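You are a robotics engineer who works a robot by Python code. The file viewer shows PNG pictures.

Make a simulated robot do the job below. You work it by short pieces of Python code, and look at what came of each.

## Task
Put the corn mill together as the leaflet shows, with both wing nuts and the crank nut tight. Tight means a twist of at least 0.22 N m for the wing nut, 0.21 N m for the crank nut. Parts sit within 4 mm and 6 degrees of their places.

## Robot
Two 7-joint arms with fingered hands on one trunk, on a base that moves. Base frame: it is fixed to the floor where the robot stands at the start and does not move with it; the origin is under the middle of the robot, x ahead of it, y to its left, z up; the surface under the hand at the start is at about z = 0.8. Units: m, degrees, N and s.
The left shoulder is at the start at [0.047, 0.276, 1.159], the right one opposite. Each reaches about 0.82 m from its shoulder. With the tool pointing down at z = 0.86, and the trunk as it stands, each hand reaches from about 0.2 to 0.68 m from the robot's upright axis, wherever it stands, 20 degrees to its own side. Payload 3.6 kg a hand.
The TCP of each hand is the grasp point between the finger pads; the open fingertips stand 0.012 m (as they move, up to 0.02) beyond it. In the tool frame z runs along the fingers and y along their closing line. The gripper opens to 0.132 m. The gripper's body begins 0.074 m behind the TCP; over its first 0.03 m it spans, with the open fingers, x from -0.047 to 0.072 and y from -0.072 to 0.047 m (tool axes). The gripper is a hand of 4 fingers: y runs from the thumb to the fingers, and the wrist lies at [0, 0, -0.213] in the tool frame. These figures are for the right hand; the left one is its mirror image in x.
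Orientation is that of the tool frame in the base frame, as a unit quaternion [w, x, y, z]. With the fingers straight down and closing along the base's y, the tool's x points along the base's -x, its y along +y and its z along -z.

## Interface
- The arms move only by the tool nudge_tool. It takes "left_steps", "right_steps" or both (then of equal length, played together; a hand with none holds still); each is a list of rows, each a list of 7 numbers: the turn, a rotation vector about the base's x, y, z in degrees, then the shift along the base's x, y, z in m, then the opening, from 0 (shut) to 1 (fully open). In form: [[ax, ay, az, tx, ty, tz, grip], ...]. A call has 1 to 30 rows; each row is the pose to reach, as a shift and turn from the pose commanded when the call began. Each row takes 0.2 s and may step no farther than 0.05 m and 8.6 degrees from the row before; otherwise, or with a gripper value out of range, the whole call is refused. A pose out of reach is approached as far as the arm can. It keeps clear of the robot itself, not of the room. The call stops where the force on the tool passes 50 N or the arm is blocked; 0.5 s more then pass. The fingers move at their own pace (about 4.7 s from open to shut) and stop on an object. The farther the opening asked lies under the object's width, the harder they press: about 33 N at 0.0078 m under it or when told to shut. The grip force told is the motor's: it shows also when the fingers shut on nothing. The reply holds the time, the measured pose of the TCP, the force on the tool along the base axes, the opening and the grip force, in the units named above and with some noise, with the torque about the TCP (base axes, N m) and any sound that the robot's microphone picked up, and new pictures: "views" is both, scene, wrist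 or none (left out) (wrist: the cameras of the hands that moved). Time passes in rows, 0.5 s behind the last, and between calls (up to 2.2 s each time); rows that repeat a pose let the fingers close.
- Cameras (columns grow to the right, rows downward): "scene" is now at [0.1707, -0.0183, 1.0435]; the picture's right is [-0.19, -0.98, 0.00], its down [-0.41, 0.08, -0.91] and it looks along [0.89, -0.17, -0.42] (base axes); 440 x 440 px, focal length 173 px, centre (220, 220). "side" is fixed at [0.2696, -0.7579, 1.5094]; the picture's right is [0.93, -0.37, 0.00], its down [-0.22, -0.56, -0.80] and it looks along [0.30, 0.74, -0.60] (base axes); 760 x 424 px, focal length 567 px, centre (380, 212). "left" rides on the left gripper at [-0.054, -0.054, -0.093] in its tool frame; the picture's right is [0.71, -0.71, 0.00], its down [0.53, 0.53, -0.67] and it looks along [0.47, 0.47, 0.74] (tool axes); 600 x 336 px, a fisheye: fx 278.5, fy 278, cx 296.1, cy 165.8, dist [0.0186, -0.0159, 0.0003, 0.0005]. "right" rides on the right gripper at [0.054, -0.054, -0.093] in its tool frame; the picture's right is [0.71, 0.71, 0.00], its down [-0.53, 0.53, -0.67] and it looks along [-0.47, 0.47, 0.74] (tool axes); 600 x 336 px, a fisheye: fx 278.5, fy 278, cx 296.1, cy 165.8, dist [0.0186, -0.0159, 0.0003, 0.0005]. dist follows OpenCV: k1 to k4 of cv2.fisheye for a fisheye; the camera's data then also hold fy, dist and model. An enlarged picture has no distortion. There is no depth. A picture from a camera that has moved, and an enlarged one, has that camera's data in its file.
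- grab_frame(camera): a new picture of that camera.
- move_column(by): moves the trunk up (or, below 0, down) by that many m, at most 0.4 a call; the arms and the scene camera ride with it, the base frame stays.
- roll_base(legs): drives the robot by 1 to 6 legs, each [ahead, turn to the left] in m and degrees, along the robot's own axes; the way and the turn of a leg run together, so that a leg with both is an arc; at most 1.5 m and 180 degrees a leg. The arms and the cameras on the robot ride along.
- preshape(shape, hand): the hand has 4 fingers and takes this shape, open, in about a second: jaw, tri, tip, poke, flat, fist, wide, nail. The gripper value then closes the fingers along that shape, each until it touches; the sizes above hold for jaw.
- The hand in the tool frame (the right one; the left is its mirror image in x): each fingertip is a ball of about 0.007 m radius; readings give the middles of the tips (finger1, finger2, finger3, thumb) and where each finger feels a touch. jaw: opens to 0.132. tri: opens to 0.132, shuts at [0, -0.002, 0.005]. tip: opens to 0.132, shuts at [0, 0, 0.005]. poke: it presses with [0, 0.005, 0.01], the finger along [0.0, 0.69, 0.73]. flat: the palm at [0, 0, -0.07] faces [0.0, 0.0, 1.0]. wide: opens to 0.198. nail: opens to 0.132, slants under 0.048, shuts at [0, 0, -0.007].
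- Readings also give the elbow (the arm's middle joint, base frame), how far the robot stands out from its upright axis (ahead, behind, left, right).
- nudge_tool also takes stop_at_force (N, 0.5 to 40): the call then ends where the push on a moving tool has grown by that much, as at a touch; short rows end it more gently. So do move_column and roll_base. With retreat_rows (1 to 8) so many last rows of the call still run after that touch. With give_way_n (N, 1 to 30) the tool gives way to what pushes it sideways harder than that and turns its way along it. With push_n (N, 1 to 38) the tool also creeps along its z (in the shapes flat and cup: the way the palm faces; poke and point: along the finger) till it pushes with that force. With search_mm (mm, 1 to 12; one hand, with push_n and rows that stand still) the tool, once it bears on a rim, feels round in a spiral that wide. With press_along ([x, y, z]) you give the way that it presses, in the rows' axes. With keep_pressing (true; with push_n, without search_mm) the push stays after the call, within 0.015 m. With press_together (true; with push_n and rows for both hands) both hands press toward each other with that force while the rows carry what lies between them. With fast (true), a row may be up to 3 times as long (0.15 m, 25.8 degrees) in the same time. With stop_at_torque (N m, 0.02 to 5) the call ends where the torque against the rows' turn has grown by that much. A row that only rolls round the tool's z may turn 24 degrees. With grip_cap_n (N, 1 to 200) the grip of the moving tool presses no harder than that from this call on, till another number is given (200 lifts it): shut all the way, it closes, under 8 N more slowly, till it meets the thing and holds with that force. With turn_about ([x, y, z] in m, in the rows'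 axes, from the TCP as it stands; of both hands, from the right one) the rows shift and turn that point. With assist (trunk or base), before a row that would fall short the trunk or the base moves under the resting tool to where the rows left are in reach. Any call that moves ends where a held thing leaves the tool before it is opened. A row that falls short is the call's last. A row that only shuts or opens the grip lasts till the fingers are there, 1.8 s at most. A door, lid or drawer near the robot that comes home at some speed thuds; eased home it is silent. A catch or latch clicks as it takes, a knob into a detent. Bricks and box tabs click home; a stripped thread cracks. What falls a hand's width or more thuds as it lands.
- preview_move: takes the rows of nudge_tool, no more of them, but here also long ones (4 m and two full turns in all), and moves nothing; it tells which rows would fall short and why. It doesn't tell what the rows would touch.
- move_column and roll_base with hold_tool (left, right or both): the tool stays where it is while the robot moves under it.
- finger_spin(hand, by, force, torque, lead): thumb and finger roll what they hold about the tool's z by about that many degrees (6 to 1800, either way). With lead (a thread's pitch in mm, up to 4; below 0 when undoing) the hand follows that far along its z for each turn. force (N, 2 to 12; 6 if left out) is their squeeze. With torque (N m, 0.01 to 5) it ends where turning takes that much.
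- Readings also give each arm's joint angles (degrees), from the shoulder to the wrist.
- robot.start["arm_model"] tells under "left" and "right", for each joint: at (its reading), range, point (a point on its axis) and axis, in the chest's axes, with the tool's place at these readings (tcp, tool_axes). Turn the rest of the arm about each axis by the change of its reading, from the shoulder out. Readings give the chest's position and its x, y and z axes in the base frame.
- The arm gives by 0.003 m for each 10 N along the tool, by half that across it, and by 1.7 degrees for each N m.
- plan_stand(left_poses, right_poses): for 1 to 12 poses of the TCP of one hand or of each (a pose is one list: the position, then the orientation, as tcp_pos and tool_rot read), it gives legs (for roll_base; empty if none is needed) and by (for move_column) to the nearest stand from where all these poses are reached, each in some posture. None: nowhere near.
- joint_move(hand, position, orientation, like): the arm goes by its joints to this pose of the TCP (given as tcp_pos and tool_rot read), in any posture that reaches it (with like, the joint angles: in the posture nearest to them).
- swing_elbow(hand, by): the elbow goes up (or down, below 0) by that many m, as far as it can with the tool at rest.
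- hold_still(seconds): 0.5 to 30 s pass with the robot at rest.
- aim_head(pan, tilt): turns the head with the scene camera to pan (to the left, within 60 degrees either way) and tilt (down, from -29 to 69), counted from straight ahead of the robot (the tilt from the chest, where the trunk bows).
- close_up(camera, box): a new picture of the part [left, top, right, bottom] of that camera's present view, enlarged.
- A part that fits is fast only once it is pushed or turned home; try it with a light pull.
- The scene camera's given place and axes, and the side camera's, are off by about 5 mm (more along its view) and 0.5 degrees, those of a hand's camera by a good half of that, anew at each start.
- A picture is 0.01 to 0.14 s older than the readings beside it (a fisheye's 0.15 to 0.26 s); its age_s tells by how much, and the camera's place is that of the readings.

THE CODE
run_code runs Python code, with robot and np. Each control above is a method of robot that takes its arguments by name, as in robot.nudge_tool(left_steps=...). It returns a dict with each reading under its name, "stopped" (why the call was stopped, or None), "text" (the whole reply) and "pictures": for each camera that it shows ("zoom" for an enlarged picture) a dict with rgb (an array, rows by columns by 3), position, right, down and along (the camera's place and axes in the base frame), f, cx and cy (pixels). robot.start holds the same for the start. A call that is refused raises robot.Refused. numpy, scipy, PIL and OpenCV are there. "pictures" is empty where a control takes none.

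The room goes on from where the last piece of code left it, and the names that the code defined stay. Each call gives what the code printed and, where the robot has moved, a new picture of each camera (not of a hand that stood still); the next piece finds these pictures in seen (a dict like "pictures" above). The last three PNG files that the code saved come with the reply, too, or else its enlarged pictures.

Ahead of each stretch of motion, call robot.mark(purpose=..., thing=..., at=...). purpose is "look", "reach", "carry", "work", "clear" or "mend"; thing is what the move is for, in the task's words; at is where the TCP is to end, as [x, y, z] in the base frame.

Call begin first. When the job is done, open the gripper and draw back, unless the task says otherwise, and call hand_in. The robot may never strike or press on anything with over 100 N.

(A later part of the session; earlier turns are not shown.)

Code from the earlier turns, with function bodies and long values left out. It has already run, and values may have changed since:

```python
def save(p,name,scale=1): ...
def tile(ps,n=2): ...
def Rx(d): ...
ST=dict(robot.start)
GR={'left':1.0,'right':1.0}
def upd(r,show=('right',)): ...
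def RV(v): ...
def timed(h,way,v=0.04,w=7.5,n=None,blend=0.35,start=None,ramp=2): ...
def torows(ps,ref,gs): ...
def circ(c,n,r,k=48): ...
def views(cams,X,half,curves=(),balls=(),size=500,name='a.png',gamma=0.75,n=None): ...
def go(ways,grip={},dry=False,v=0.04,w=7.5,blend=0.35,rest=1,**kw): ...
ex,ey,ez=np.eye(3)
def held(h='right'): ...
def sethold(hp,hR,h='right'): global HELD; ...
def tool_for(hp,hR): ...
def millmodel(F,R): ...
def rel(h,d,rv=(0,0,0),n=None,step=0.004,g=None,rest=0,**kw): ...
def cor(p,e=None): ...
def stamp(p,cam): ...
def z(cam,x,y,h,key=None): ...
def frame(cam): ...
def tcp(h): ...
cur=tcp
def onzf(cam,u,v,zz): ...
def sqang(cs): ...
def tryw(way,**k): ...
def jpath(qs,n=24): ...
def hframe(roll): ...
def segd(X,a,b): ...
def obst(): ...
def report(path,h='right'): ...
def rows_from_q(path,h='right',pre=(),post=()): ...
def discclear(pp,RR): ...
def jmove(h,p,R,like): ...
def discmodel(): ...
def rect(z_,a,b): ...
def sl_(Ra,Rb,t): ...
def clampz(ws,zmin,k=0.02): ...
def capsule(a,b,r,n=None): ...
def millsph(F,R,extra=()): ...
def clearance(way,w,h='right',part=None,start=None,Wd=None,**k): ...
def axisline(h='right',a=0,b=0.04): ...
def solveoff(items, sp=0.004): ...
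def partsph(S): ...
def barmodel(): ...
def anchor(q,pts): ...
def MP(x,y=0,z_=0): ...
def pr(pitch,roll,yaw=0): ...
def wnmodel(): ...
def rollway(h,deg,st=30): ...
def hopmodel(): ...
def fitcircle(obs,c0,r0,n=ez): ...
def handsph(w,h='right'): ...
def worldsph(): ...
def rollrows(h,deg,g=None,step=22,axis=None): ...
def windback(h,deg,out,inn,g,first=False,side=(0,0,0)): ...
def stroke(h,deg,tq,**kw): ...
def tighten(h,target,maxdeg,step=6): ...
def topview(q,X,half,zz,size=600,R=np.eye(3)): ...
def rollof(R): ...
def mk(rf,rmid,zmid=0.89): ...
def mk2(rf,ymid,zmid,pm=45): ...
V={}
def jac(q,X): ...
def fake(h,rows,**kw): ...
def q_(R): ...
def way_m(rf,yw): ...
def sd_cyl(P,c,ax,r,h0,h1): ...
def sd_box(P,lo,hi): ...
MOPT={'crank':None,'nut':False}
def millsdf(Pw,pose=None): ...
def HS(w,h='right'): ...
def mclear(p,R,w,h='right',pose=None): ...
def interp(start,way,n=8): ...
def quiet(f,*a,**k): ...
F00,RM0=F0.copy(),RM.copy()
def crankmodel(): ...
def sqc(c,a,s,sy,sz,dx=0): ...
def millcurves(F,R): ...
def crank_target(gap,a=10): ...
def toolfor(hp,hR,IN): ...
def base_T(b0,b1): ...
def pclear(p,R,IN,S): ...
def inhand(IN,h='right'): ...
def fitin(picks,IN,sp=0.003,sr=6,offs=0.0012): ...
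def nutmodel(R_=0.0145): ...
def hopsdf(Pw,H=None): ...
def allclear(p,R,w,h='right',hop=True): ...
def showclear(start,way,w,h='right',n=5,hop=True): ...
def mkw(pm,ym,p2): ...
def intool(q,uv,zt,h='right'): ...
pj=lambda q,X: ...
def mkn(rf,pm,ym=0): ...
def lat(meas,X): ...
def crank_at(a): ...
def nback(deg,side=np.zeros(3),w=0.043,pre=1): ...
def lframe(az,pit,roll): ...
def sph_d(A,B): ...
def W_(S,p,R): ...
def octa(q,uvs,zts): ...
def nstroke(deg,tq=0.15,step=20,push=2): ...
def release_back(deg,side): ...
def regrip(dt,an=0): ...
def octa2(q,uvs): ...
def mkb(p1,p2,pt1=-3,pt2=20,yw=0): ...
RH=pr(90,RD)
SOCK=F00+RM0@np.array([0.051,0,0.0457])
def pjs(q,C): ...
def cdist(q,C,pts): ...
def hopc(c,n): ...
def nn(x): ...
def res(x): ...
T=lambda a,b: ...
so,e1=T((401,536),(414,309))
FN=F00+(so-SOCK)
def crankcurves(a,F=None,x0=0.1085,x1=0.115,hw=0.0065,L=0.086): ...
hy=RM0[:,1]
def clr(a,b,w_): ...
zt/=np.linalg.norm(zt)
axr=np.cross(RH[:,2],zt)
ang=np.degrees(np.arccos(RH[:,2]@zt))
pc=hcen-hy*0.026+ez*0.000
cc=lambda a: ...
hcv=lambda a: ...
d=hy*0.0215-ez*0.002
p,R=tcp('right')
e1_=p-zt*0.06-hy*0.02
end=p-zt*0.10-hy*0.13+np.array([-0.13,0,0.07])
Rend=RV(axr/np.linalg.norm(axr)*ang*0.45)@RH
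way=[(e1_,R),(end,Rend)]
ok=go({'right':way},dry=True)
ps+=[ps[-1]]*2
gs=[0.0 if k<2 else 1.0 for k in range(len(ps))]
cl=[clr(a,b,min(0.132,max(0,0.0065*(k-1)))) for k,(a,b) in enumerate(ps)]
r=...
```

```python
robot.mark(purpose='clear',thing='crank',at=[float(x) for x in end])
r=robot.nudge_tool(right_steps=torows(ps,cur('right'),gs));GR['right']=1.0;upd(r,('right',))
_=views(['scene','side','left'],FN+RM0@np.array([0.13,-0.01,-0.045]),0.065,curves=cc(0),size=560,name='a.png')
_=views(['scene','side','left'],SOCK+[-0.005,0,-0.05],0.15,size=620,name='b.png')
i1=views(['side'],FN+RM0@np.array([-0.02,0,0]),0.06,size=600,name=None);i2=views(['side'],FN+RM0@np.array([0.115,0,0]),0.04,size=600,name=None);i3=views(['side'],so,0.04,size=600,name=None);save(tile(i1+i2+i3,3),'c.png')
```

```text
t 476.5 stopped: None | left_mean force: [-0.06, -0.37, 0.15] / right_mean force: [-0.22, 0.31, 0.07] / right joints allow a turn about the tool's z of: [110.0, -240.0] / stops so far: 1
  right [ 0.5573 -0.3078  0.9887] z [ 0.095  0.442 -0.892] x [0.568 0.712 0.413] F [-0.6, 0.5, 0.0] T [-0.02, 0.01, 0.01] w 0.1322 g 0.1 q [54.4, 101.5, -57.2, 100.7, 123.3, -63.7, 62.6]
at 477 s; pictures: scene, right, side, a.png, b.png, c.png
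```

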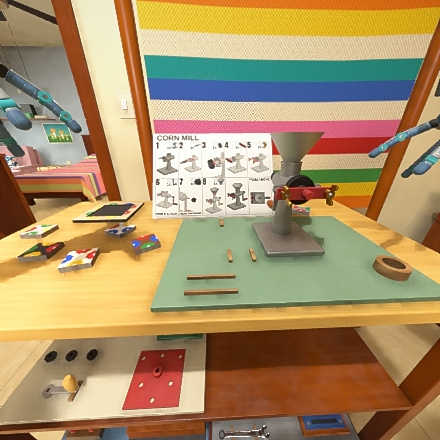

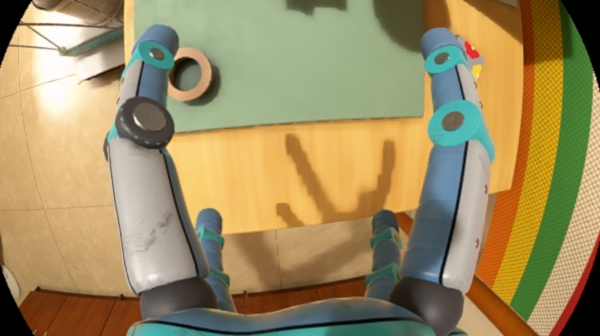

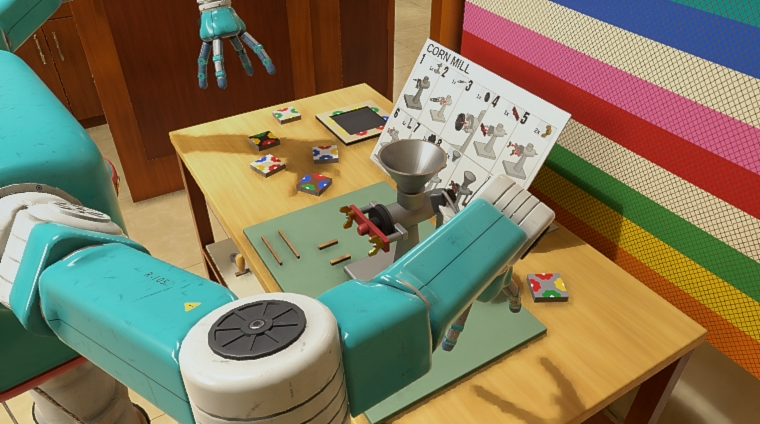

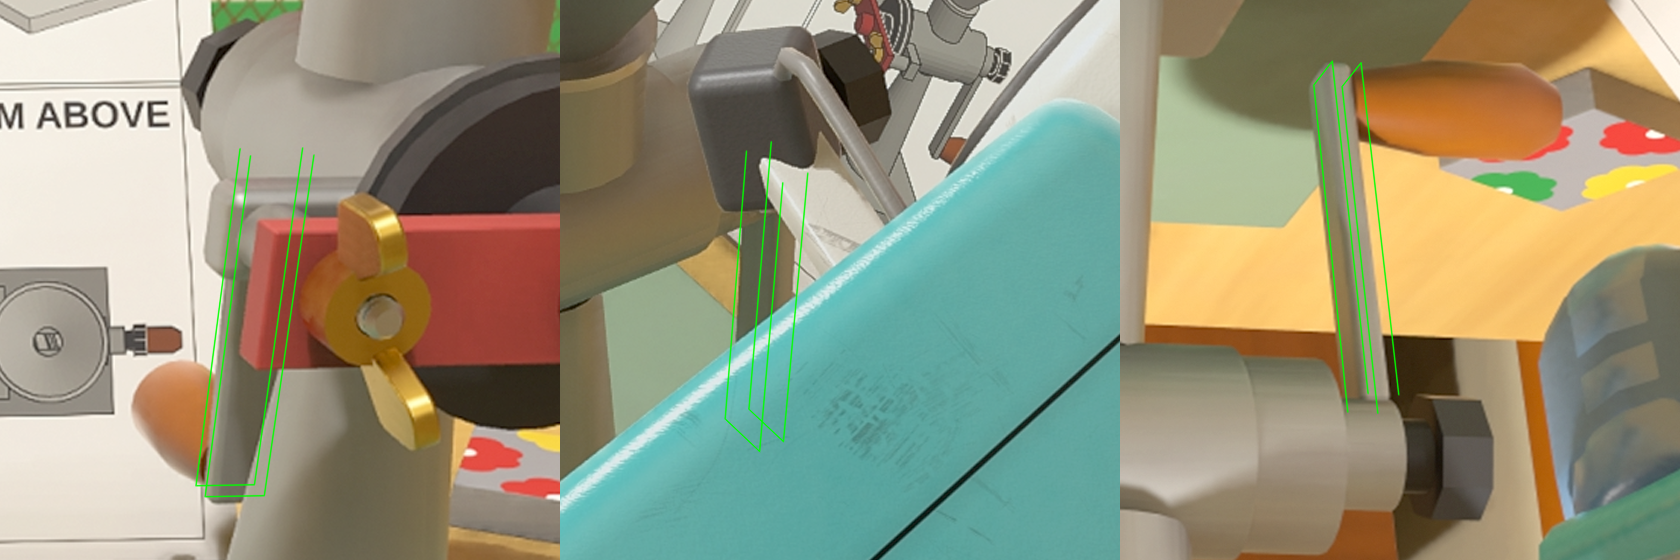

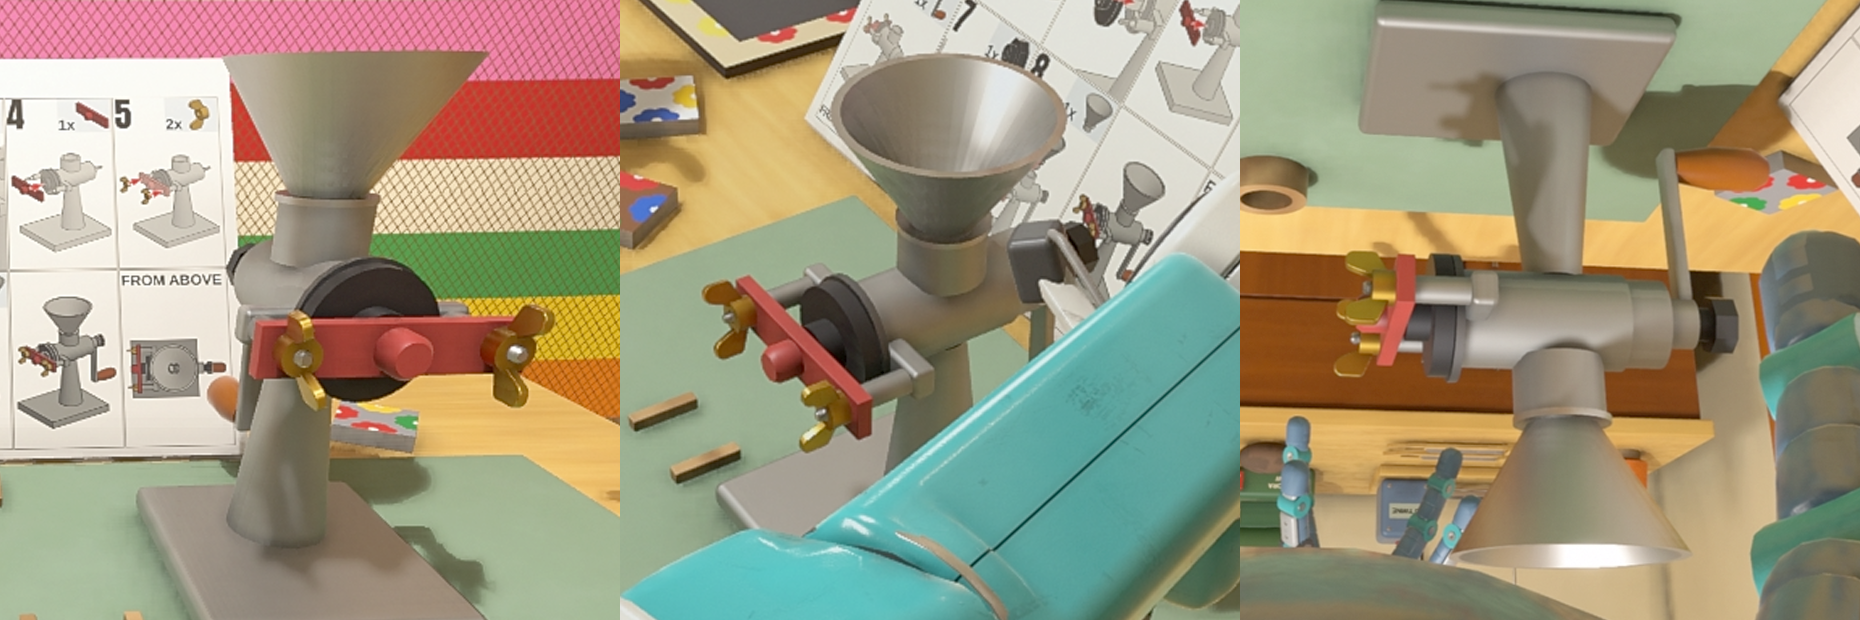

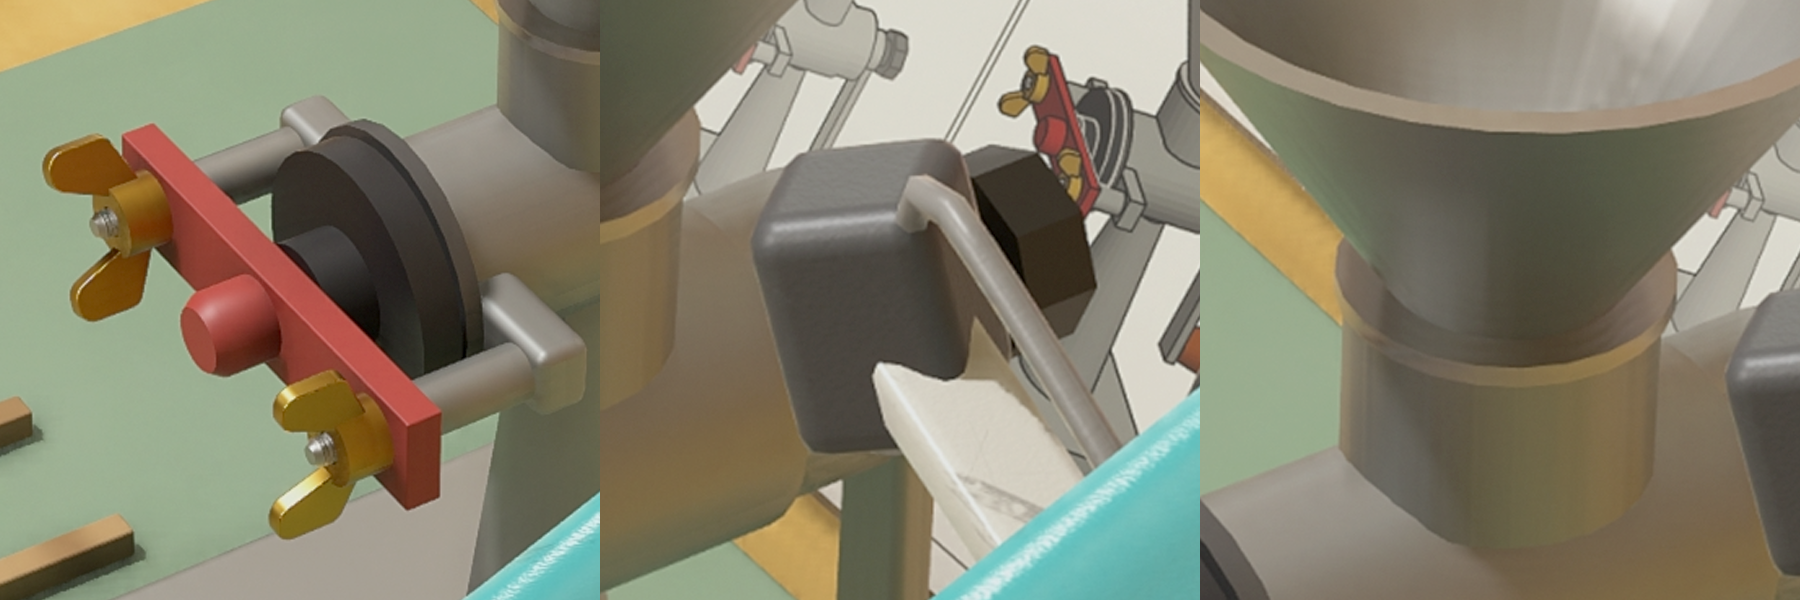

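```python
i1=views(['left'],F00+RM0@np.array([0.115,0,-0.01]),0.04,size=560,name=None)
q=V['left']
for ph in range(-10,32,3):
    print(ph,[int(pj(q,FN+RM0@Rx(ph+45*k)@np.array([0.138,0,0.0148]))[1]) for k in (-4,-3,-2,-1,0)])
i2=views(['left'],FN+RM0@np.array([0.125,0,0]),0.025,size=560,name=None)
save(tile(i1+i2,2),'a.png')
```

```text
-10 [261, 255, 309, 392, 453]
-7 [259, 257, 314, 397, 455]
-4 [257, 259, 319, 402, 457]
-1 [255, 261, 324, 407, 459]
2 [253, 264, 330, 412, 460]
5 [252, 267, 335, 417, 461]
8 [251, 270, 341, 421, 462]
11 [250, 274, 347, 426, 462]
14 [250, 277, 352, 430, 462]
17 [250, 281, 358, 434, 462]
20 [250, 285, 364, 438, 462]
23 [250, 290, 370, 441, 461]
26 [251, 294, 375, 445, 460]
29 [252, 299, 381, 448, 459]
at 477 s; pictures: a.png
```

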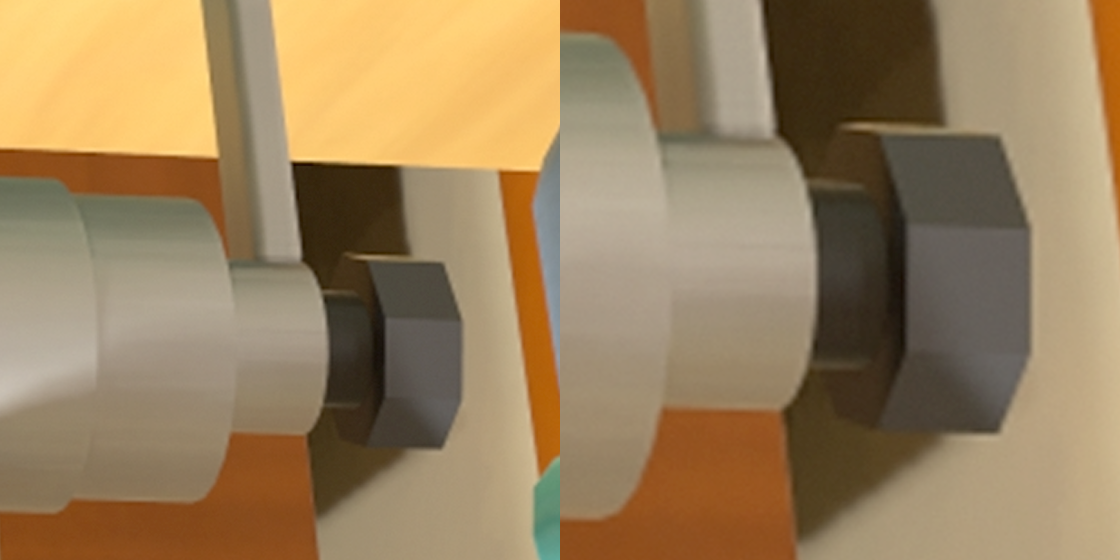

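Request:
hand_in()

```text
Handed in.
```

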